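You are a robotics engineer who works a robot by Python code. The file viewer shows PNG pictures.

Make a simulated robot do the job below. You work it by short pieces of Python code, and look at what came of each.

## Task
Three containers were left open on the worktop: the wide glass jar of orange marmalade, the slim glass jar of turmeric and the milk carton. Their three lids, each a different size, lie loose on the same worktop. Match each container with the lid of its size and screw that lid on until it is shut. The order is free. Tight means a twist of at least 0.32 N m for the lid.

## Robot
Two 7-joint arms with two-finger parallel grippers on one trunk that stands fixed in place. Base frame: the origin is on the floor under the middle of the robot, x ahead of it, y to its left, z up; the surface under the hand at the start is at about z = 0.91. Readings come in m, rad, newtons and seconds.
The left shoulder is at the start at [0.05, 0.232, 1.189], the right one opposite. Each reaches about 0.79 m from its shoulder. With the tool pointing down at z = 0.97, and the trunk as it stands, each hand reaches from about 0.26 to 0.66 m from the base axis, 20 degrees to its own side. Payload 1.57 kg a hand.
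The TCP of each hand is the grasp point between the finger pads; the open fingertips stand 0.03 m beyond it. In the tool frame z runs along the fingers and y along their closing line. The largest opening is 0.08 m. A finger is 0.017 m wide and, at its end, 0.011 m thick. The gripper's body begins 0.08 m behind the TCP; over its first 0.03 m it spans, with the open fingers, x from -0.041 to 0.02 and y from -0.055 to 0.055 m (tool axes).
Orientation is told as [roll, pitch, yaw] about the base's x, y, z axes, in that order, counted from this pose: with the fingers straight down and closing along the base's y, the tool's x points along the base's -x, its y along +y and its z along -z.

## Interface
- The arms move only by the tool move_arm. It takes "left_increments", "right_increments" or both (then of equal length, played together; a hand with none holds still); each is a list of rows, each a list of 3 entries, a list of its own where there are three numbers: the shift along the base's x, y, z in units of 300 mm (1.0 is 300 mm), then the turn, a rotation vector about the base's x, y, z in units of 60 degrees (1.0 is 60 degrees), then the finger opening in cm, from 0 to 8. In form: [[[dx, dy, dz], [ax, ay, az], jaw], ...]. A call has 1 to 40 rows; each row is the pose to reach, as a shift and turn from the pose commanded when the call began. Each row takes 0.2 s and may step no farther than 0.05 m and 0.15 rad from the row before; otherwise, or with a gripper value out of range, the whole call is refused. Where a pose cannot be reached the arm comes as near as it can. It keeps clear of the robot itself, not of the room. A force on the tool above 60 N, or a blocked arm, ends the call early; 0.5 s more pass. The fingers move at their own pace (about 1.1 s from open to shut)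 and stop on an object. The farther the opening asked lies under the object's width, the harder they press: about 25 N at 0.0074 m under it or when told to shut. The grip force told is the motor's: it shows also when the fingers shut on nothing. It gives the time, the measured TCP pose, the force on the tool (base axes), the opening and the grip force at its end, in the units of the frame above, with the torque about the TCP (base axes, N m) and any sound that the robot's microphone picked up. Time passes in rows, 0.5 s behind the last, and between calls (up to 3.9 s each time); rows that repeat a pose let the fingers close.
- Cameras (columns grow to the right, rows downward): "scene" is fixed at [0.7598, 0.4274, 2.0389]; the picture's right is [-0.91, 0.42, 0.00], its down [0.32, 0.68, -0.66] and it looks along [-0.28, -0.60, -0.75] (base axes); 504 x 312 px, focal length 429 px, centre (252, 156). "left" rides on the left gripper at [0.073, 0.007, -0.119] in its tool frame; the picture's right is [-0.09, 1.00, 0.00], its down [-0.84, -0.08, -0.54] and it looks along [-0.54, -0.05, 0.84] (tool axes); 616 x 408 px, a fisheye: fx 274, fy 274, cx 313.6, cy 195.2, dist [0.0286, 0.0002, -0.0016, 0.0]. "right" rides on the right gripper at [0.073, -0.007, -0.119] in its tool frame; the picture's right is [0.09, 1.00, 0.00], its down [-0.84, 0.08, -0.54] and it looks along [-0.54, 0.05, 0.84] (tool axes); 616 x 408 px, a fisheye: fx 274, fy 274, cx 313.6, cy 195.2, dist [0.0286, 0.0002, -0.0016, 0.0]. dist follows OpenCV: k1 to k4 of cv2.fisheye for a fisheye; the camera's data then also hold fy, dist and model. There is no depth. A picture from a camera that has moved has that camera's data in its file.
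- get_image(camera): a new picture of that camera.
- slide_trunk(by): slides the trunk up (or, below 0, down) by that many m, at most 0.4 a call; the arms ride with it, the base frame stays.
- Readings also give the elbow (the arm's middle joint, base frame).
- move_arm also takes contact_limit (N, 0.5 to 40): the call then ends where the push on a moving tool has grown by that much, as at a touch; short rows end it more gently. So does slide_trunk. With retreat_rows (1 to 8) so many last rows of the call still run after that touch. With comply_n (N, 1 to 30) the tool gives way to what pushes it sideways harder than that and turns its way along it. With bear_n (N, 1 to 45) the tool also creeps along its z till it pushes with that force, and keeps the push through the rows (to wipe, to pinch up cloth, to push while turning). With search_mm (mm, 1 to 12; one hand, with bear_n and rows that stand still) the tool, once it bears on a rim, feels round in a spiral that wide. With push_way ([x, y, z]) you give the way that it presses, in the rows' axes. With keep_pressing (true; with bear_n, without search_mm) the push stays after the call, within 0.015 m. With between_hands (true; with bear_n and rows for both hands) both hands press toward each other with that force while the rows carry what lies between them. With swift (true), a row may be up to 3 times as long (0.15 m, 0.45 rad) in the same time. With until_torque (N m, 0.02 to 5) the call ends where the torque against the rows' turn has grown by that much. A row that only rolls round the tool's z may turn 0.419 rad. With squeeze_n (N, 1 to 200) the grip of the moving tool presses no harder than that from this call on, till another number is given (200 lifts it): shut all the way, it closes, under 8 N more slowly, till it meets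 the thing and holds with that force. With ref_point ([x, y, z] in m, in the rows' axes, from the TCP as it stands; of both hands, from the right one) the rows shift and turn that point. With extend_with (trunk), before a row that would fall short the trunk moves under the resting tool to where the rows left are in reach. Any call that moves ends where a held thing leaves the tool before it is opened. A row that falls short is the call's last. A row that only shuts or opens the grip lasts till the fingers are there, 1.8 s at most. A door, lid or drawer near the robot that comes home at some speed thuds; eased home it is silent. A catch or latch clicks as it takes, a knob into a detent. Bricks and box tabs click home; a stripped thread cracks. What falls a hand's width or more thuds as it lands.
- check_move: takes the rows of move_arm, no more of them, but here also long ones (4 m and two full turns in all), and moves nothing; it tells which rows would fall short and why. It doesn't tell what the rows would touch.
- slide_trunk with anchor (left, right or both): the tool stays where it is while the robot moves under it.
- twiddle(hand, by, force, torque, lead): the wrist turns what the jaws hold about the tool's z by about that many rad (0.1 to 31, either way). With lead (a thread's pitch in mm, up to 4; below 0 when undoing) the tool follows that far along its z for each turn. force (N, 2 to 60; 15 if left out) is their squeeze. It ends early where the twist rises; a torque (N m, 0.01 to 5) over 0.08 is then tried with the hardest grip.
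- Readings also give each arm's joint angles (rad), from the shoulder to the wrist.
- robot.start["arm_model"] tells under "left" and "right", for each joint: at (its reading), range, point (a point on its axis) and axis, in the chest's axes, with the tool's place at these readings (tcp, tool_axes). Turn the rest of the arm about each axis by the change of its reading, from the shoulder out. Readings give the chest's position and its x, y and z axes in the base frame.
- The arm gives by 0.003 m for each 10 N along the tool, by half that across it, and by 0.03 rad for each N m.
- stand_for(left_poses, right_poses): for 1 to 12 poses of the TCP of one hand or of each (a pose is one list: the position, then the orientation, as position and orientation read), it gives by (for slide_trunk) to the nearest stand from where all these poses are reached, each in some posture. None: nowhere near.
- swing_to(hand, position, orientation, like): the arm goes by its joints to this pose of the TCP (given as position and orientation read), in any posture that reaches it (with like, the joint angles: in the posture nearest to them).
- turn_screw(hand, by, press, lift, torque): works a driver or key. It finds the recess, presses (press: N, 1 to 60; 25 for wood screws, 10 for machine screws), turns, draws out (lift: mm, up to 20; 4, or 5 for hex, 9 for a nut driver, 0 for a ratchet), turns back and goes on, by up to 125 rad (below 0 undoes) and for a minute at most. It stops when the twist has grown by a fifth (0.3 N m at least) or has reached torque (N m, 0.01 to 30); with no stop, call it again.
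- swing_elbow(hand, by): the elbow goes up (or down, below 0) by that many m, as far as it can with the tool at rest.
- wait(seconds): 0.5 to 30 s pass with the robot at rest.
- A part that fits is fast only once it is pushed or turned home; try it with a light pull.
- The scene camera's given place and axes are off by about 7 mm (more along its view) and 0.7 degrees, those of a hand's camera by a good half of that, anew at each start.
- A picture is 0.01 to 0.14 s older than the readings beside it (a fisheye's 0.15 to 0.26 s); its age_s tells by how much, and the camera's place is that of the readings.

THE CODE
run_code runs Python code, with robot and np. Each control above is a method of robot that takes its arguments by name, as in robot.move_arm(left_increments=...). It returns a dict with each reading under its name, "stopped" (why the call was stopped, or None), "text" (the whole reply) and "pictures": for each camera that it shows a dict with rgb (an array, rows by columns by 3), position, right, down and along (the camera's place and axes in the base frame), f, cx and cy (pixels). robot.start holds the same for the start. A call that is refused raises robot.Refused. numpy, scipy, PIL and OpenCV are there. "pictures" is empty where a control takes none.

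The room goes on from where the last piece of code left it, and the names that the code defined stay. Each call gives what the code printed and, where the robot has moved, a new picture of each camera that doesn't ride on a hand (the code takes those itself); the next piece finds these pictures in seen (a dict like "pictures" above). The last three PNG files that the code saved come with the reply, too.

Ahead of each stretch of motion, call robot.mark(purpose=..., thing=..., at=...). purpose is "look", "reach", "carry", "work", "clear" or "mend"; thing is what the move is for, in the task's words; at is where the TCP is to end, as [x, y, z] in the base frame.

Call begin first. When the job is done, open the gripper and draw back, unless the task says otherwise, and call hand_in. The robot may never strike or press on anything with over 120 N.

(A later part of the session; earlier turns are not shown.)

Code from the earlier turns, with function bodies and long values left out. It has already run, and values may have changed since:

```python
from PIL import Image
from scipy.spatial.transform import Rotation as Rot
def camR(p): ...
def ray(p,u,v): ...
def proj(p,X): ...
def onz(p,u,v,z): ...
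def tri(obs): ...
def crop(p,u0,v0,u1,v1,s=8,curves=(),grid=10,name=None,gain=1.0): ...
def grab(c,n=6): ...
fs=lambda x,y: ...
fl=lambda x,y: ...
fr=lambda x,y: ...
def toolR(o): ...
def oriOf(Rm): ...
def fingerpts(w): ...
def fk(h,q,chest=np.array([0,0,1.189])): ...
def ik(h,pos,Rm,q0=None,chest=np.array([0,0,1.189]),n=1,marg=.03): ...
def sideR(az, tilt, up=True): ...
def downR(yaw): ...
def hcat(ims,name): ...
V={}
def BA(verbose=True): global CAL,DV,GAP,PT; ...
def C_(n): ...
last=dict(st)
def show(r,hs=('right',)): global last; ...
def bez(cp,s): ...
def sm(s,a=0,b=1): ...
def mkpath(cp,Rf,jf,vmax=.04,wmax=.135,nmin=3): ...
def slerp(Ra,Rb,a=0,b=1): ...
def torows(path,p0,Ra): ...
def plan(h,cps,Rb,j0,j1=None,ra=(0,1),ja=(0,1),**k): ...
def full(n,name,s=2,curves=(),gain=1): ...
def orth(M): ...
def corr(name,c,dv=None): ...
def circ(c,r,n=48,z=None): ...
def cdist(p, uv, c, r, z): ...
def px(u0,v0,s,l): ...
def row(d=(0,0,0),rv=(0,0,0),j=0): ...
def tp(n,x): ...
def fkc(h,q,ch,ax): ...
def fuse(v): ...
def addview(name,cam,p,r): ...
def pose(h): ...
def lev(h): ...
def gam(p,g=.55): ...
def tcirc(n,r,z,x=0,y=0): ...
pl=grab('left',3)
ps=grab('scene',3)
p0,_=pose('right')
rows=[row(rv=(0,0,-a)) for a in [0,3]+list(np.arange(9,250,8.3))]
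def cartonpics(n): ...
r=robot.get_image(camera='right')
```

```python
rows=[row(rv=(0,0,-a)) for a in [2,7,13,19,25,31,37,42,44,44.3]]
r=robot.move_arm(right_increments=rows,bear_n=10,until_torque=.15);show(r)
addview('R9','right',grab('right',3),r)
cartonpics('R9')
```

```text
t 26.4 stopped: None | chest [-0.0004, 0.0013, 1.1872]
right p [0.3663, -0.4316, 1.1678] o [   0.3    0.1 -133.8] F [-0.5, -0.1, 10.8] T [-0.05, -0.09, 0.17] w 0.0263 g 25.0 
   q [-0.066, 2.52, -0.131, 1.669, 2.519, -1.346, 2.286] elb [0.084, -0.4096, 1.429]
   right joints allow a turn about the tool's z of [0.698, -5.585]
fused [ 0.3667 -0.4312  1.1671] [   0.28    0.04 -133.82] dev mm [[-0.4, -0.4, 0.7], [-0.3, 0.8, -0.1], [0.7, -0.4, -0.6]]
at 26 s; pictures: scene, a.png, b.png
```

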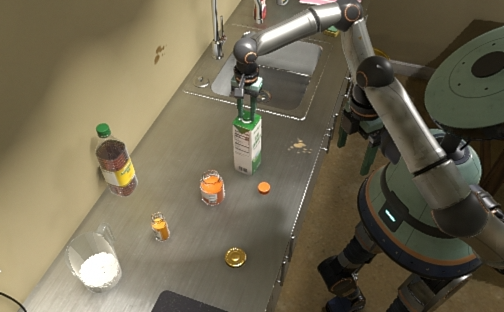

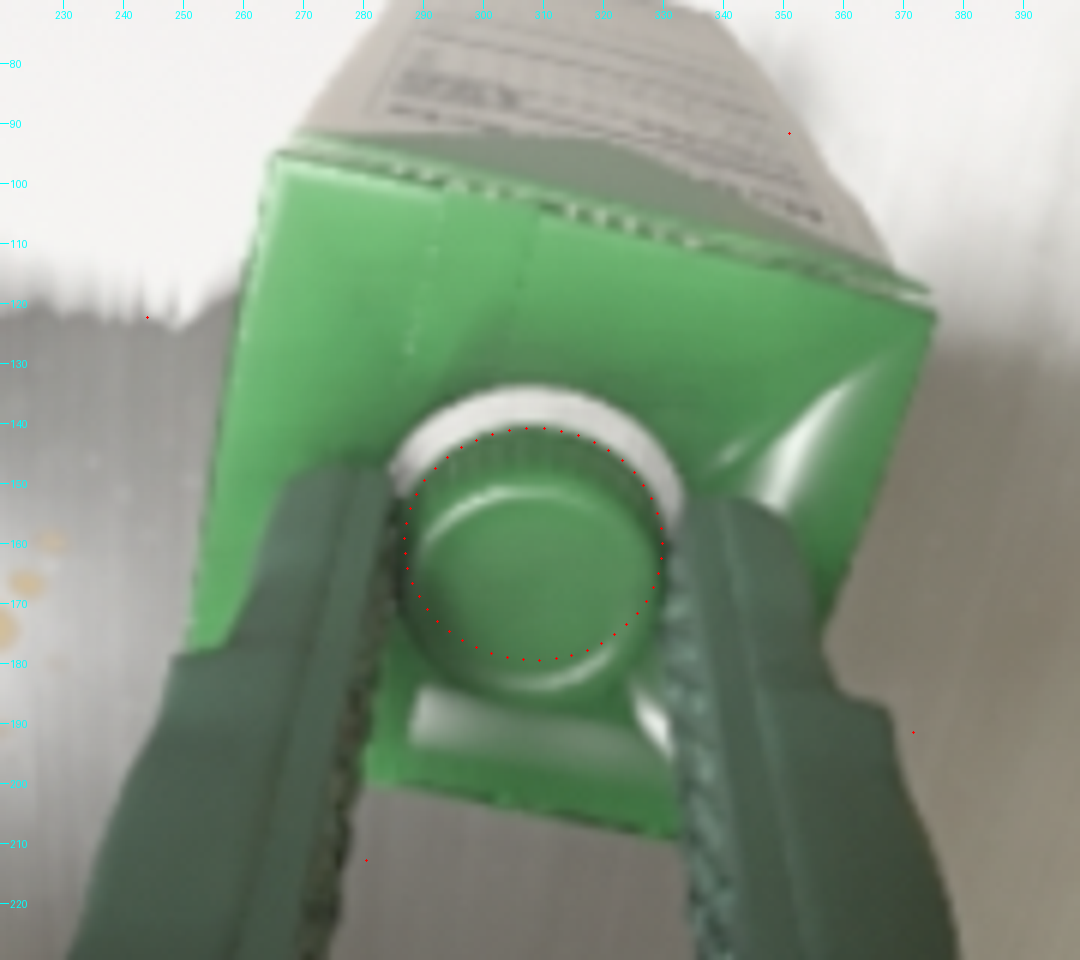

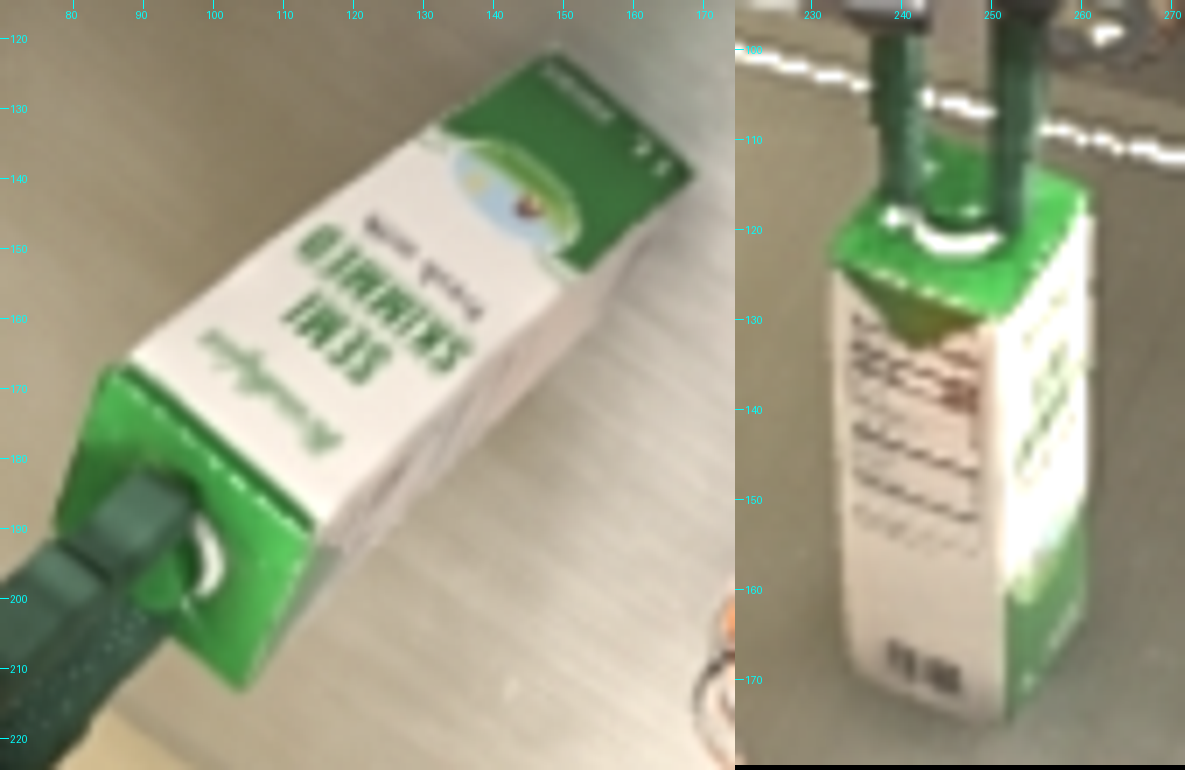

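```python
p=C_('R9')
e=[onz(p,u,v,1.132) for u,v in px(220,70,6,[(272,155),(937,315),(365,785),(680,838),(186,640)])]
ang=lambda a,b:np.degrees(np.arctan2(*(b-a)[1::-1]))
print(e,ang(e[0],e[1]),ang(e[2],e[3]),ang(e[0],e[4]),np.linalg.norm(e[0]-e[1]))
print('orig',ang(PT['c2'],PT['c1']),ang(PT['c3'],PT['c4']),ang(PT['c1'],PT['c4']))
W=np.array([.43,-.22])
ql=np.array(last['left_joint angles'])
for az in(-60,-70,-80):
  for z,tilt in((1.05,12),(.955,20),(.955,30)):
    Rm=sideR(az,tilt);e_,q=ik('left',np.r_[W,z],Rm,ql,n=4);print(az,z,tilt,round(e_,4),q,'elbow',fk('left',q)[2][3])
AZ=-68
Rl=sideR(AZ,12);pre=np.r_[W,1.05]-.095*Rl[:,2]
pl0,_=pose('left')
rowsL,pathL=plan('left',[[.33,-.05,1.22],pre-.04*Rl[:,2]+[0,0,.01],pre],Rl,8)
print(len(rowsL),robot.check_move(left_increments=rowsL)['text'])
q=ql
for p_,R_,_ in pathL:
    e_,q=ik('left',p_,R_,q,marg=0);J=fk('left',q)[2];print(p_,round(e_,4),q.round(2),'wrist',J[5].round(3),'elb',J[3].round(3))
```

```text
[array([ 0.373 , -0.3851,  1.132 ]), array([ 0.4127, -0.4372,  1.132 ]), array([ 0.3323, -0.4434,  1.132 ]), array([ 0.3555, -0.4716,  1.132 ]), array([ 0.3299, -0.4172,  1.132 ])] -52.647614012471365 -50.53890810082952 -143.31801512769962 0.06552581070156228
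orig 67.03652809310663 66.53402195004092 -22.31775180351082
-60 1.05 12 0.0 [ 1.5369  0.0635 -1.8574  1.7534 -0.1077 -0.6431 -1.3868] elbow [0.3447 0.2317 1.1733]
-60 0.955 20 0.0 [ 0.303  -0.2545 -0.7669  1.6151 -2.8027  0.8167 -0.2904] elbow [0.1477 0.1446 0.9246]
-60 0.955 30 0.0 [ 0.6349 -0.1102 -1.0342  1.6005 -2.7644  0.9487  0.164 ] elbow [0.2307 0.1826 0.9609]
-70 1.05 12 0.0 [ 1.5376  0.1151 -1.8529  1.6883 -0.217  -0.3616 -1.3327] elbow [0.3444 0.2469 1.1736]
-70 0.955 20 0.0 [ 0.4924 -0.1171 -0.8602  1.5521 -2.452   0.7755 -0.3664] elbow [0.1989 0.1826 0.939 ]
-70 0.955 30 0.0 [ 0.7103 -0.0649 -1.0296  1.5423 -2.4654  0.89   -0.0738] elbow [0.2487 0.1959 0.9738]
-80 1.05 12 0.0 [ 0.8089  0.0146 -0.9853  1.5821 -2.0057  0.6685 -0.3829] elbow [0.2708 0.2198 0.9936]
-80 0.955 20 0.0 [ 0.8013  0.0445 -1.1451  1.4477 -1.9669  0.5841 -0.4509] elbow [0.2676 0.227  0.9897]
-80 0.955 30 0.0 [ 0.9368  0.0263 -1.2227  1.4461 -2.0468  0.7252 -0.2348] elbow [0.2916 0.2211 1.0198]
19 every row is in reach
[ 0.2811 -0.0534  1.3229] 0.0 [ 2.36 -0.03 -1.3   1.2  -0.83  1.98 -1.6 ] wrist [ 0.284 -0.048  1.533] elb [0.252 0.204 1.402]
[ 0.2875 -0.0534  1.3093] 0.0 [ 2.32  0.02 -1.31  1.26 -0.82  1.9  -1.53] wrist [ 0.297 -0.037  1.518] elb [0.262 0.218 1.393]
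[ 0.2965 -0.0543  1.2896] 0.0 [ 2.26  0.08 -1.33  1.35 -0.82  1.79 -1.44] wrist [ 0.315 -0.02   1.496] elb [0.275 0.238 1.38 ]
[ 0.3054 -0.0561  1.2697] 0.0 [ 2.19  0.15 -1.35  1.43 -0.82  1.68 -1.36] wrist [ 0.33  -0.004  1.472] elb [0.286 0.257 1.364]
[ 0.3142 -0.0587  1.2499] 0.0 [ 2.13  0.21 -1.37  1.52 -0.83  1.56 -1.28] wrist [0.344 0.011 1.446] elb [0.295 0.275 1.348]
[ 0.3228 -0.0621  1.2302] 0.0 [ 2.07  0.27 -1.39  1.59 -0.85  1.44 -1.21] wrist [0.355 0.025 1.419] elb [0.302 0.292 1.331]
[ 0.3311 -0.0661  1.2109] 0.0 [ 2.01  0.33 -1.42  1.66 -0.88  1.31 -1.14] wrist [0.363 0.038 1.39 ] elb [0.306 0.308 1.314]
[ 0.3392 -0.0708  1.1922] 0.0 [ 1.96  0.38 -1.44  1.73 -0.91  1.19 -1.06] wrist [0.37  0.05  1.361] elb [0.309 0.322 1.298]
[ 0.3469 -0.076   1.1741] 0.0 [ 1.9   0.42 -1.47  1.79 -0.95  1.05 -0.99] wrist [0.374 0.06  1.332] elb [0.311 0.334 1.281]
[ 0.3543 -0.0816  1.1568] 0.0 [ 1.85  0.46 -1.51  1.84 -1.    0.92 -0.91] wrist [0.376 0.068 1.303] elb [0.312 0.344 1.266]
[ 0.3613 -0.0876  1.1406] 0.0 [ 1.81  0.49 -1.55  1.89 -1.06  0.77 -0.82] wrist [0.375 0.074 1.273] elb [0.312 0.352 1.253]
[ 0.3678 -0.094   1.1256] 0.0 [ 1.78  0.51 -1.61  1.94 -1.13  0.62 -0.71] wrist [0.372 0.079 1.245] elb [0.312 0.358 1.243]
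[ 0.3738 -0.1005  1.1119] 0.0 [ 1.77  0.52 -1.69  1.97 -1.23  0.46 -0.57] wrist [0.368 0.081 1.218] elb [0.311 0.36  1.239]
[ 0.3793 -0.1072  1.0998] 0.0 [ 1.8   0.5  -1.81  2.   -1.41  0.26 -0.32] wrist [0.361 0.08  1.192] elb [0.312 0.357 1.245]
[ 0.3843 -0.1139  1.0893] 0.0 [ 1.57  0.52 -1.64  2.03 -1.9   0.34  0.1 ] wrist [0.352 0.078 1.169] elb [0.316 0.361 1.186]
[ 0.3886 -0.1207  1.0807] 0.0 [ 1.34  0.5  -1.48  2.05 -2.2   0.44  0.32] wrist [0.342 0.073 1.147] elb [0.311 0.356 1.13 ]
[ 0.3922 -0.1273  1.0741] 0.0 [ 1.15  0.46 -1.36  2.06 -2.43  0.52  0.47] wrist [0.331 0.066 1.129] elb [0.3   0.346 1.082]
[ 0.3944 -0.1319  1.0708] 0.0 [ 1.03  0.42 -1.29  2.07 -2.57  0.58  0.55] wrist [0.322 0.06  1.118] elb [0.29  0.336 1.052]
[ 0.3952 -0.1338  1.0698] 0.0 [ 0.98  0.41 -1.26  2.07 -2.63  0.6   0.58] wrist [0.318 0.057 1.113] elb [0.285 0.331 1.04 ]
at 26 s; pictures: scene
```

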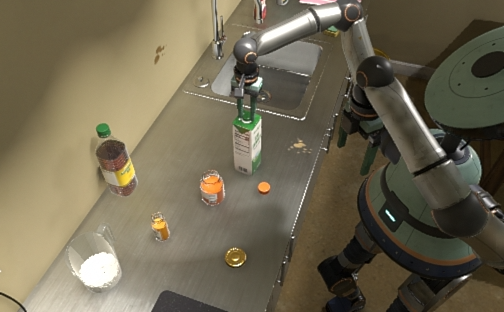

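```python
CARTON0=pose('right')[0].copy()
robot.mark(purpose='carry',thing='milk carton to the left hand, to be held for tightening',at=[.43,-.22,1.168])
rows=[row((0,0,z*1e-3)) for z in (2,5,9,14,19,22)]
r=robot.move_arm(right_increments=rows);show(r)
addview('R10','right',grab('right',3),r)
cartonpics('R10')
```

```text
t 28.1 stopped: None | chest [-0.0002, -0.0007, 1.1885]
right p [0.3674, -0.4317, 1.1851] o [  -0.2   -0.1 -134.1] F [-0.7, 0.4, -8.8] T [-0.01, -0.01, 0.01] w 0.0263 g 25.6 
   q [-0.054, 2.391, 0.021, 1.621, 2.391, -1.497, 2.391] elb [0.0837, -0.4326, 1.4039]
   right joints allow a turn about the tool's z of [0.698, -5.585]
fused [ 0.3674 -0.4322  1.1851] [  -0.22   -0.04 -134.13] dev mm [[0.0, 0.5, 0.0], [-0.9, -0.1, 0.1], [0.9, -0.4, -0.1]]
at 28 s; pictures: scene, a.png, b.png
```

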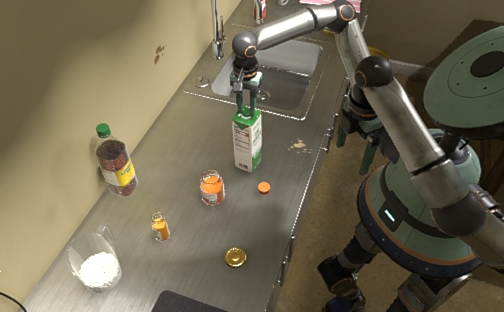

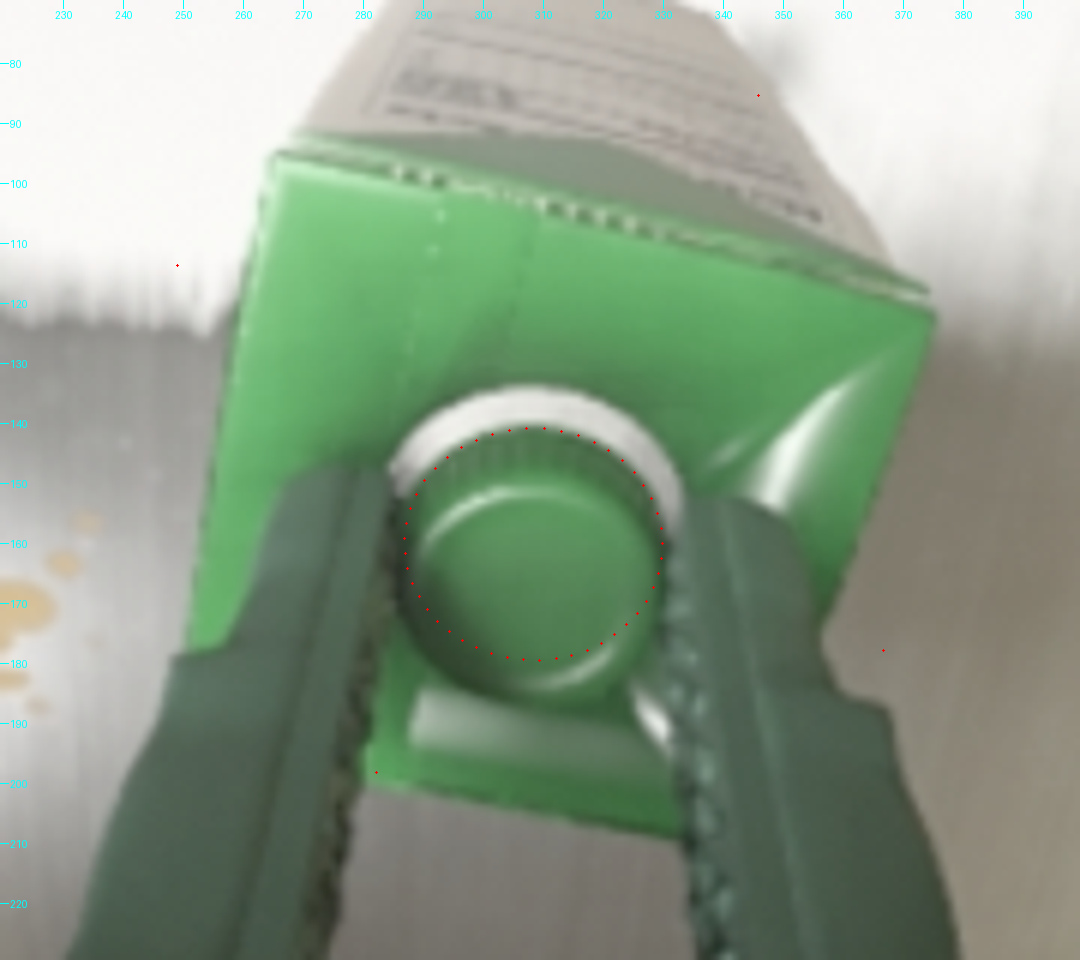

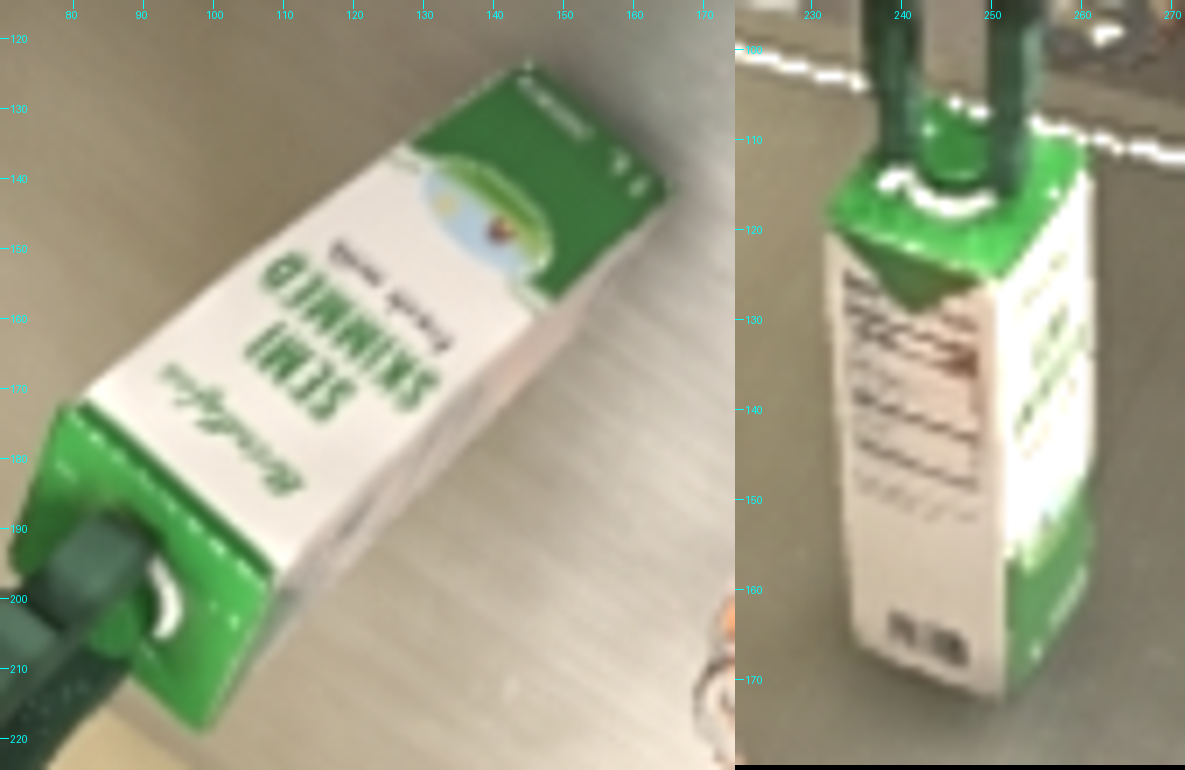

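```python
def mkpath(cp,Rf,jf,vmax=.04,wmax=.135,n=None):
    ss=np.linspace(0,1,401);F=cp if callable(cp) else (lambda s:bez(cp,s));Pp=np.array([F(s) for s in ss]);RR=[Rf(s) for s in ss]
    c=np.r_[0,np.cumsum([max(np.linalg.norm(Pp[i+1]-Pp[i])/vmax,Rot.from_matrix(RR[i+1]@RR[i].T).magnitude()/wmax,1e-6) for i in range(400)])]
    n=max(n or 0,4,int(np.ceil(c[-1]+2.65)));w=np.ones(n)
    if n>=6: w[[0,1,-3,-2,-1]]=[.35,.75,.8,.4,.05]
    else: w[[0,-2,-1]]=[.5,.6,.07]
    u=np.interp(np.cumsum(w)/w.sum()*c[-1],c,ss)
    return [(F(s),Rf(s),jf(s)) for s in u]
def Rz(d): return Rot.from_euler('z',d,degrees=True).as_matrix()
def yawOf(Rm): return np.degrees(oriOf(Rm)[2])
AZ=-60
Rl=sideR(AZ,15);preL=np.r_[W,1.05]-.095*Rl[:,2]
rowsL,pathL=plan('left',[[.33,-.05,1.2],preL-.04*Rl[:,2]+[0,0,.01],preL],Rl,8)
p0,Rr=pose('right')
rowsR,pathR=plan('right',[p0+[.01,.02,.025],[W[0],W[1],1.225],[W[0],W[1],1.173]],downR(yawOf(Rr)+82.3),0,vmax=.025,n=len(rowsL))
for a,b in zip(pathR,pathL): print(a[0],'bottom',round(a[0][2]-1.1672,3),'to lid',np.linalg.norm(a[0][:2]-PT['orange'][:2]).round(3),'to jar',np.linalg.norm(a[0][:2]-PT['marm_top'][:2]).round(3),b[0])
c=robot.check_move(left_increments=rowsL,right_increments=rowsR);print(c['text'])
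ok=all((a[0][2]-1.1672>.028) or np.linalg.norm(a[0][:2]-PT['orange'][:2])>.08 for a in pathR)
if 'every row' in c['text'] and ok:
    r=robot.move_arm(left_increments=rowsL,right_increments=rowsR);show(r,('right','left'))
    addview('L1','left',grab('left',3),r);full('L1','a.png')
```

```text
[ 0.3681 -0.4307  1.1866] bottom 0.019 to lid 0.112 to jar 0.165 [ 0.2828 -0.055   1.3217]
[ 0.3699 -0.4259  1.1899] bottom 0.023 to lid 0.107 to jar 0.161 [ 0.2891 -0.055   1.3052]
[ 0.3731 -0.4168  1.194 ] bottom 0.027 to lid 0.098 to jar 0.155 [ 0.2973 -0.0559  1.2837]
[ 0.377  -0.4049  1.1977] bottom 0.031 to lid 0.087 to jar 0.148 [ 0.3052 -0.0579  1.2628]
[ 0.3814 -0.3907  1.201 ] bottom 0.034 to lid 0.074 to jar 0.141 [ 0.3128 -0.0608  1.2426]
[ 0.386  -0.3754  1.2036] bottom 0.036 to lid 0.061 to jar 0.134 [ 0.3201 -0.0646  1.2232]
[ 0.3905 -0.36    1.2056] bottom 0.038 to lid 0.05 to jar 0.13 [ 0.327  -0.0691  1.2046]
[ 0.395  -0.3445  1.2069] bottom 0.04 to lid 0.042 to jar 0.127 [ 0.3337 -0.0742  1.1869]
[ 0.3995 -0.329   1.2077] bottom 0.04 to lid 0.039 to jar 0.126 [ 0.34   -0.0799  1.1702]
[ 0.4039 -0.3134  1.2079] bottom 0.041 to lid 0.043 to jar 0.127 [ 0.3461 -0.086   1.1546]
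[ 0.4083 -0.2979  1.2075] bottom 0.04 to lid 0.052 to jar 0.131 [ 0.3518 -0.0925  1.1401]
[ 0.4127 -0.2824  1.2063] bottom 0.039 to lid 0.063 to jar 0.136 [ 0.3572 -0.0992  1.1267]
[ 0.417  -0.2669  1.2042] bottom 0.037 to lid 0.076 to jar 0.143 [ 0.3623 -0.1061  1.1147]
[ 0.4211 -0.2522  1.2009] bottom 0.034 to lid 0.09 to jar 0.151 [ 0.3671 -0.113   1.1039]
[ 0.4246 -0.2397  1.1964] bottom 0.029 to lid 0.102 to jar 0.158 [ 0.3716 -0.1198  1.0945]
[ 0.4273 -0.2299  1.1907] bottom 0.024 to lid 0.111 to jar 0.165 [ 0.3758 -0.1265  1.0866]
[ 0.4291 -0.2232  1.1837] bottom 0.017 to lid 0.118 to jar 0.169 [ 0.3797 -0.133   1.0803]
[ 0.4299 -0.2204  1.1771] bottom 0.01 to lid 0.12 to jar 0.171 [ 0.3826 -0.1379  1.0763]
[ 0.43   -0.22    1.1735] bottom 0.006 to lid 0.121 to jar 0.171 [ 0.384  -0.1402  1.0748]
[ 0.43  -0.22   1.173] bottom 0.006 to lid 0.121 to jar 0.171 [ 0.3841 -0.1405  1.0746]
every row is in reach
t 33.2 stopped: None | chest [-0.0001, -0.0004, 1.1884]
right p [0.4286, -0.2197, 1.1737] o [ -0.2   0.5 -52.1] F [-0.3, 0.2, -8.7] T [0.0, -0.02, 0.0] w 0.0263 g 25.4 
   q [-0.691, 2.463, 0.99, 1.628, 2.224, -1.592, 1.667] elb [0.2106, -0.403, 1.3654]
left p [0.3849, -0.1406, 1.073] o [ -0.2  75.2 119.7] F [0.4, 0.1, -0.5] T [0.02, 0.01, -0.02] w 0.0799 g 0.0 
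   q [1.068, 0.335, -1.351, 2.152, -2.864, 0.848, 0.899] elb [0.3005, 0.3067, 1.0556]
   left joints allow a turn about the tool's z of [3.84, -1.745]
   right joints allow a turn about the tool's z of [1.396, -4.712]
fused [ 0.384  -0.1405  1.0734] [ -0.18  75.1  119.72] dev mm [[0.9, -0.1, -0.4], [-1.0, -1.0, 0.1], [0.1, 1.0, 0.3]]
at 33 s; pictures: scene, a.png
```

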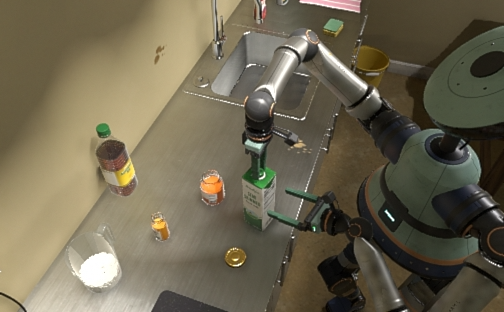

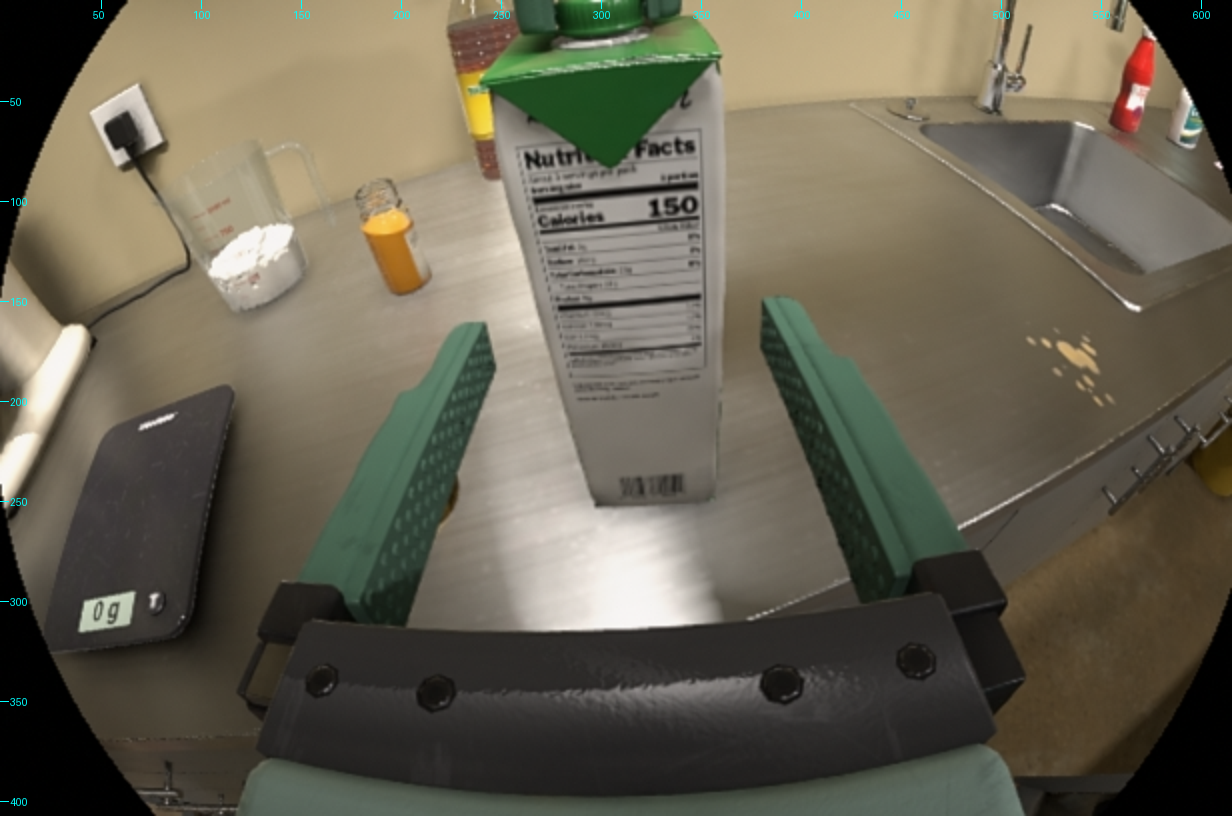

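```python
pr,Rr=pose('right');print(pr,np.degrees(oriOf(Rr)),lev('right'))
def boxpts(c,az,h,z0,z1):
    out=[]
    for sx in(-1,1):
        for sy in(-1,1):
            q=Rz(az)@[sx*h,sy*h,0]
            out+=[[c[0]+q[0],c[1]+q[1],z] for z in np.linspace(z0,z1,30)]
    return np.array(out)
crop(V['L1']['p'],220,0,400,265,4,[(proj(C_('L1'),boxpts(pr,AZ,.033,.9165,1.1385)),'red')],name='a.png')
T=PT['turm_top']
crop(V['L1']['p'],165,80,230,155,12,[(proj(C_('L1'),circ(T,.0165)),'red'),(proj(C_('L1'),circ(T,.022,z=.91)),'blue')],name='b.png',grid=5)
```

```text
[ 0.4287 -0.2197  1.1732] [ -0.1313   0.4024 -52.1869] [-0.2374 -0.3504 -0.    ]
at 33 s; pictures: a.png, b.png
```

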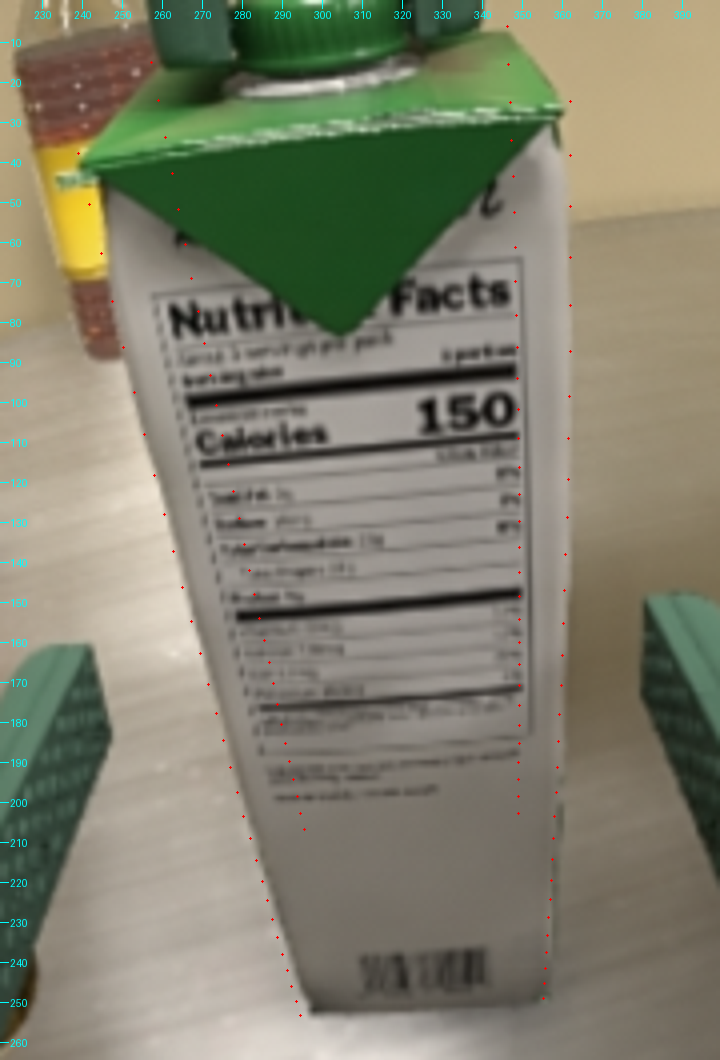

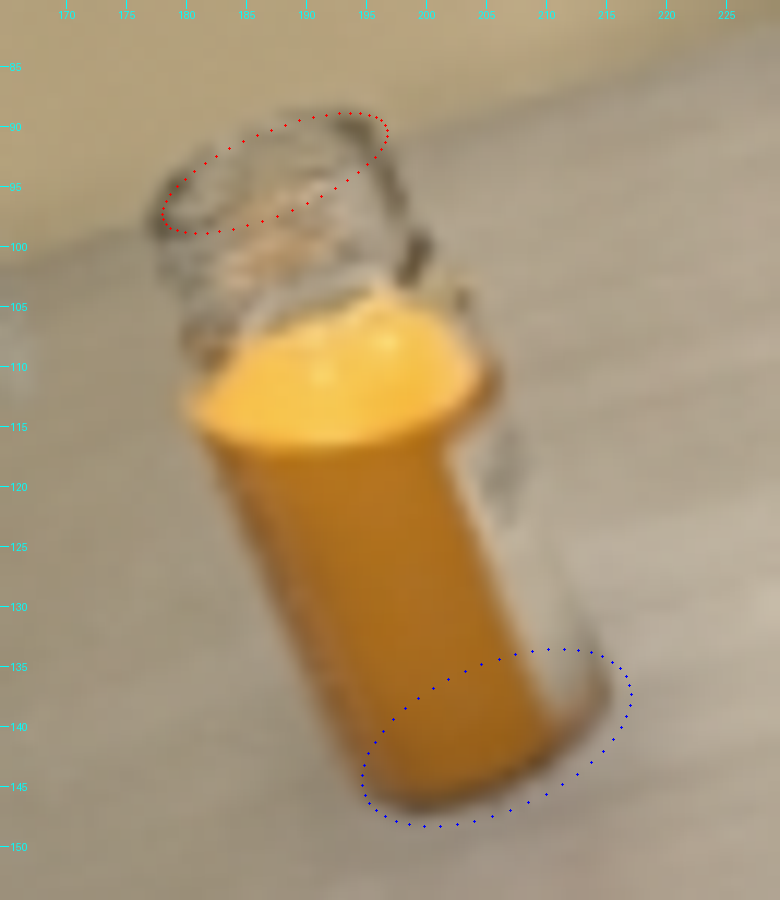

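```python
tgt=np.array([pr[0]-.0004,pr[1]-.0002,1.05])
rowsL,pathL=plan('left',[tgt],Rl,8,vmax=.028)
n=len(rowsL);rv=lev('right')
rowsR=[row((0,0,-.0085*k),rv*k) for k in np.minimum(1,np.arange(1,n+1)/(n-2))]
c=robot.check_move(left_increments=rowsL,right_increments=rowsR);print(n,c['text'])
robot.mark(purpose='reach',thing='milk carton, to hold it with the left hand',at=[float(x) for x in tgt])
r=robot.move_arm(left_increments=rowsL,right_increments=rowsR);show(r,('right','left'))
pl,Rl_=pose('left');pr,_=pose('right');off=(pr-pl)@Rl_[:,1];print('offset',off,(pr-pl)[:2]@Rl_[:2,1])
if r['stopped'] is None and abs(off)<.003:
    r=robot.move_arm(left_increments=[row(j=0)],squeeze_n=15);show(r,('right','left'))
addview('L2','left',grab('left',3),r);addview('R11','right',grab('right',3),r)
full('L2','a.png');full('R11','b.png')
```

```text
7 every row is in reach
t 34.8 stopped: None | chest [-0.0007, -0.0003, 1.1885]
right p [0.4276, -0.2202, 1.1673] o [  0.1   0.1 -52.3] F [-1.0, -0.7, 0.1] T [0.01, 0.04, 0.04] w 0.0263 g 25.2 
   q [-0.695, 2.457, 0.984, 1.648, 2.21, -1.574, 1.674] elb [0.2103, -0.4067, 1.3619]
left p [0.4283, -0.2199, 1.0493] o [ -0.3  75.1 119.5] F [-0.8, 0.5, -0.7] T [0.0, -0.01, -0.01] w 0.0799 g 0.0 
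   q [0.986, 0.059, -1.297, 1.759, -2.861, 0.735, 0.723] elb [0.3001, 0.2295, 1.0307]
   left joints allow a turn about the tool's z of [3.665, -0.698]
   right joints allow a turn about the tool's z of [1.396, -4.712]
offset -0.00048448011796632694 -0.00026608762432754255
t 36.0 stopped: None | chest [-0.0001, 0.0012, 1.1883]
right p [0.4275, -0.22, 1.1673] o [  0.2   0.  -51.9] F [-1.4, 0.1, 0.0] T [0.0, -0.01, 0.17] w 0.0263 g 25.2 
   q [-0.695, 2.456, 0.984, 1.649, 2.21, -1.574, 1.67] elb [0.2103, -0.4067, 1.3619]
left p [0.4275, -0.2211, 1.0497] o [  0.6  75.1 120.4] F [-0.1, -2.2, 0.1] T [-0.05, 0.06, -0.17] w 0.0678 g 14.3 
   q [0.984, 0.061, -1.295, 1.763, -2.859, 0.735, 0.723] elb [0.2986, 0.2313, 1.0272]
   left_mean force [-0.33, -0.28, 0.18]
   right_mean force [-0.29, -0.69, -0.09]
   left joints allow a turn about the tool's z of [3.665, -0.698]
fused [ 0.4274 -0.2196  1.0496] [  0.66  75.07 120.45] dev mm [[0.1, -1.5, 0.1], [-0.1, 1.2, 0.2], [0.0, 0.4, -0.3]]
fused [ 0.4282 -0.2193  1.1673] [  0.15  -0.   -51.88] dev mm [[-0.7, -0.7, 0.0], [-0.1, 0.6, 0.1], [0.8, 0.2, -0.2]]
at 36 s; pictures: scene, a.png, b.png
```

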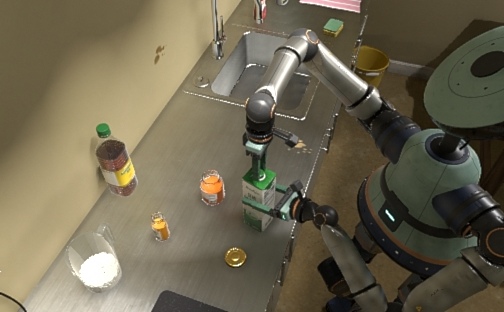

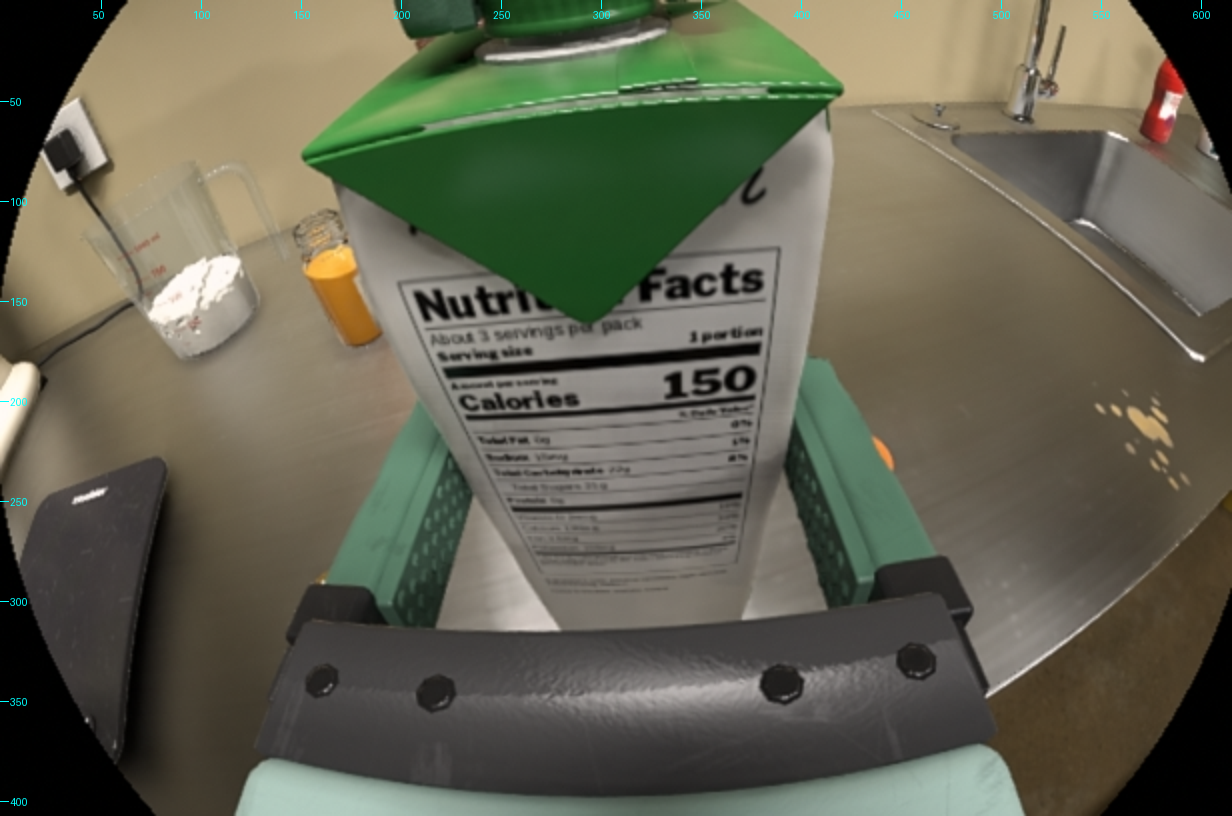

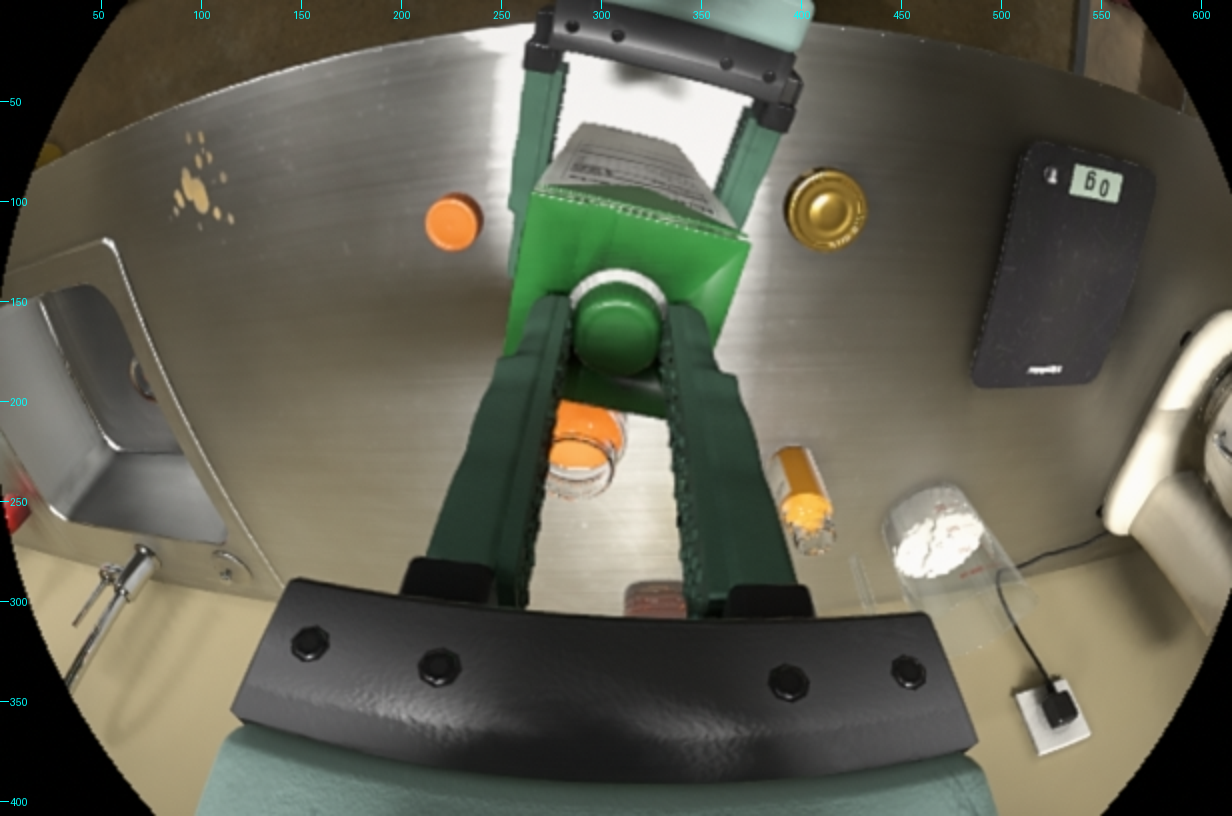

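```python
robot.mark(purpose='work',thing='tighten the green lid on the milk carton',at=[float(x) for x in pose('right')[0]])
rows=[row(rv=(0,0,-a)) for a in np.arange(2.5,41,2.5)]
r=robot.move_arm(right_increments=rows,until_torque=.27);show(r,('right','left'))
addview('L3','left',grab('left',3),r);addview('R12','right',grab('right',3),r)
hcat([crop(gam(V[n]['p'],.7),250,85,385,215,5) for n in('R11','R12')],'a.png')
def vcat(ims,name):
    o=Image.new('RGB',(max(i.width for i in ims),sum(i.height for i in ims)));y=0
    for i in ims:o.paste(i,(0,y));y+=i.height
    o.save(name)
vcat([crop(gam(V[n]['p'],.7),180,0,380,55,7) for n in('L2','L3')],'b.png')
```

```text
t 38.1 stopped: stopped in row 5 (right hand): the torque grew by the amount asked; the commanded pose is now the measured one | chest [0.0004, 0.0012, 1.1881]
right p [0.4276, -0.2202, 1.1671] o [  0.2  -0.2 -62.5] F [0.2, 0.7, -8.2] T [0.03, -0.07, 0.05] w 0.0262 g 25.1 
   q [-0.667, 2.47, 0.946, 1.651, 2.231, -1.555, 1.843] elb [0.2082, -0.4047, 1.3702]
left p [0.4279, -0.221, 1.0496] o [  0.1  75.  119.5] F [-1.1, -0.2, 0.4] T [0.01, -0.03, -0.04] w 0.0676 g 13.4 
   q [0.991, 0.063, -1.297, 1.761, -2.847, 0.728, 0.716] elb [0.3013, 0.233, 1.0317]
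   right joints allow a turn about the tool's z of [1.222, -4.887]
   stopped in row 5 (right hand) the torque grew by the amount asked; the commanded pose is now the measured one
fused [ 0.428  -0.2196  1.0497] [  0.07  75.02 119.47] dev mm [[-0.1, -1.4, -0.1], [-0.2, 0.9, 0.4], [0.3, 0.5, -0.4]]
fused [ 0.4284 -0.2197  1.1675] [  0.11  -0.19 -62.52] dev mm [[-0.8, -0.5, -0.4], [-0.2, 1.2, 0.4], [1.1, -0.7, -0.0]]
at 38 s; pictures: scene, a.png, b.png
```

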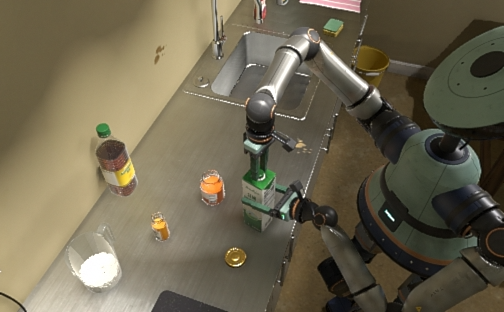

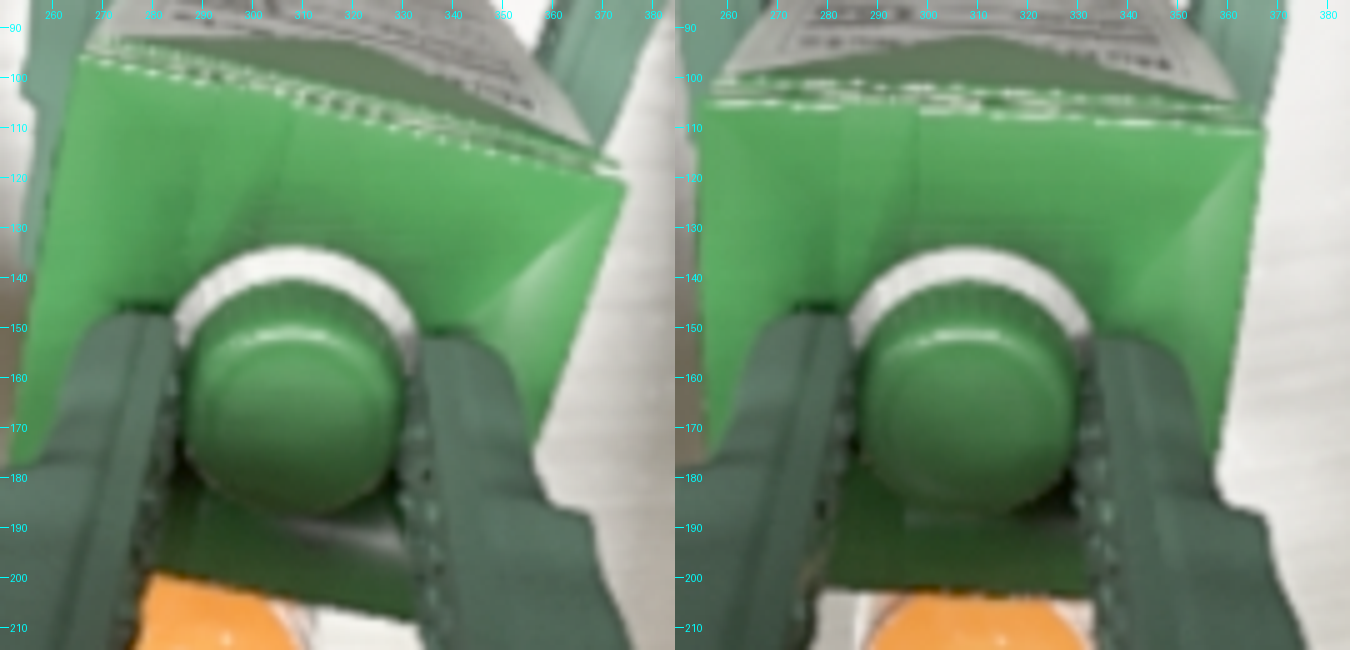

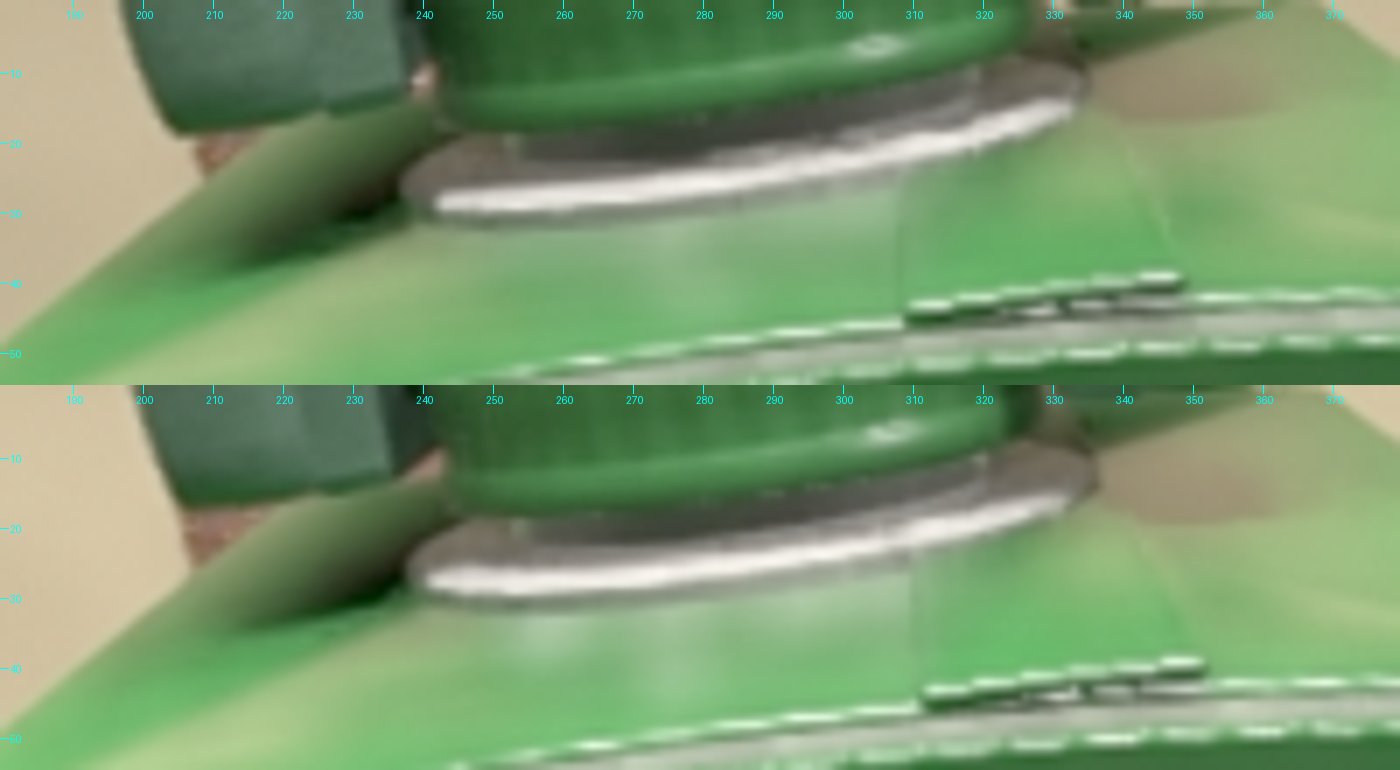

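```python
rows=[row((0,0,-.0015),rv=(0,0,-1.5)),row((0,0,-.002),rv=(0,0,-3)),row((0,0,-.002),rv=(0,0,-3.5))]
r=robot.move_arm(right_increments=rows);show(r,('right','left'))
addview('R13','right',grab('right',3),r)
```

```text
t 38.8 stopped: None | chest [0.0002, 0.0012, 1.1888]
right p [0.4281, -0.2203, 1.1682] o [  0.2  -0.2 -64.6] F [-0.4, -0.8, -3.5] T [-0.03, -0.03, 0.46] w 0.0263 g 24.4 
   q [-0.71, 2.447, 1.012, 1.655, 2.19, -1.588, 1.909] elb [0.2116, -0.4071, 1.3612]
left p [0.4272, -0.221, 1.0496] o [  0.2  75.1 118.9] F [1.1, -0.1, 0.8] T [0.02, -0.01, -0.43] w 0.0676 g 14.0 
   q [0.998, 0.07, -1.302, 1.758, -2.827, 0.71, 0.707] elb [0.2998, 0.2325, 1.0319]
   right joints allow a turn about the tool's z of [1.047, -5.061]
fused [ 0.4281 -0.2194  1.1678] [  0.09  -0.33 -64.68] dev mm [[0.0, -0.9, 0.4], [-0.4, 0.7, 0.3], [0.3, 0.2, -0.7]]
at 39 s; pictures: scene
```

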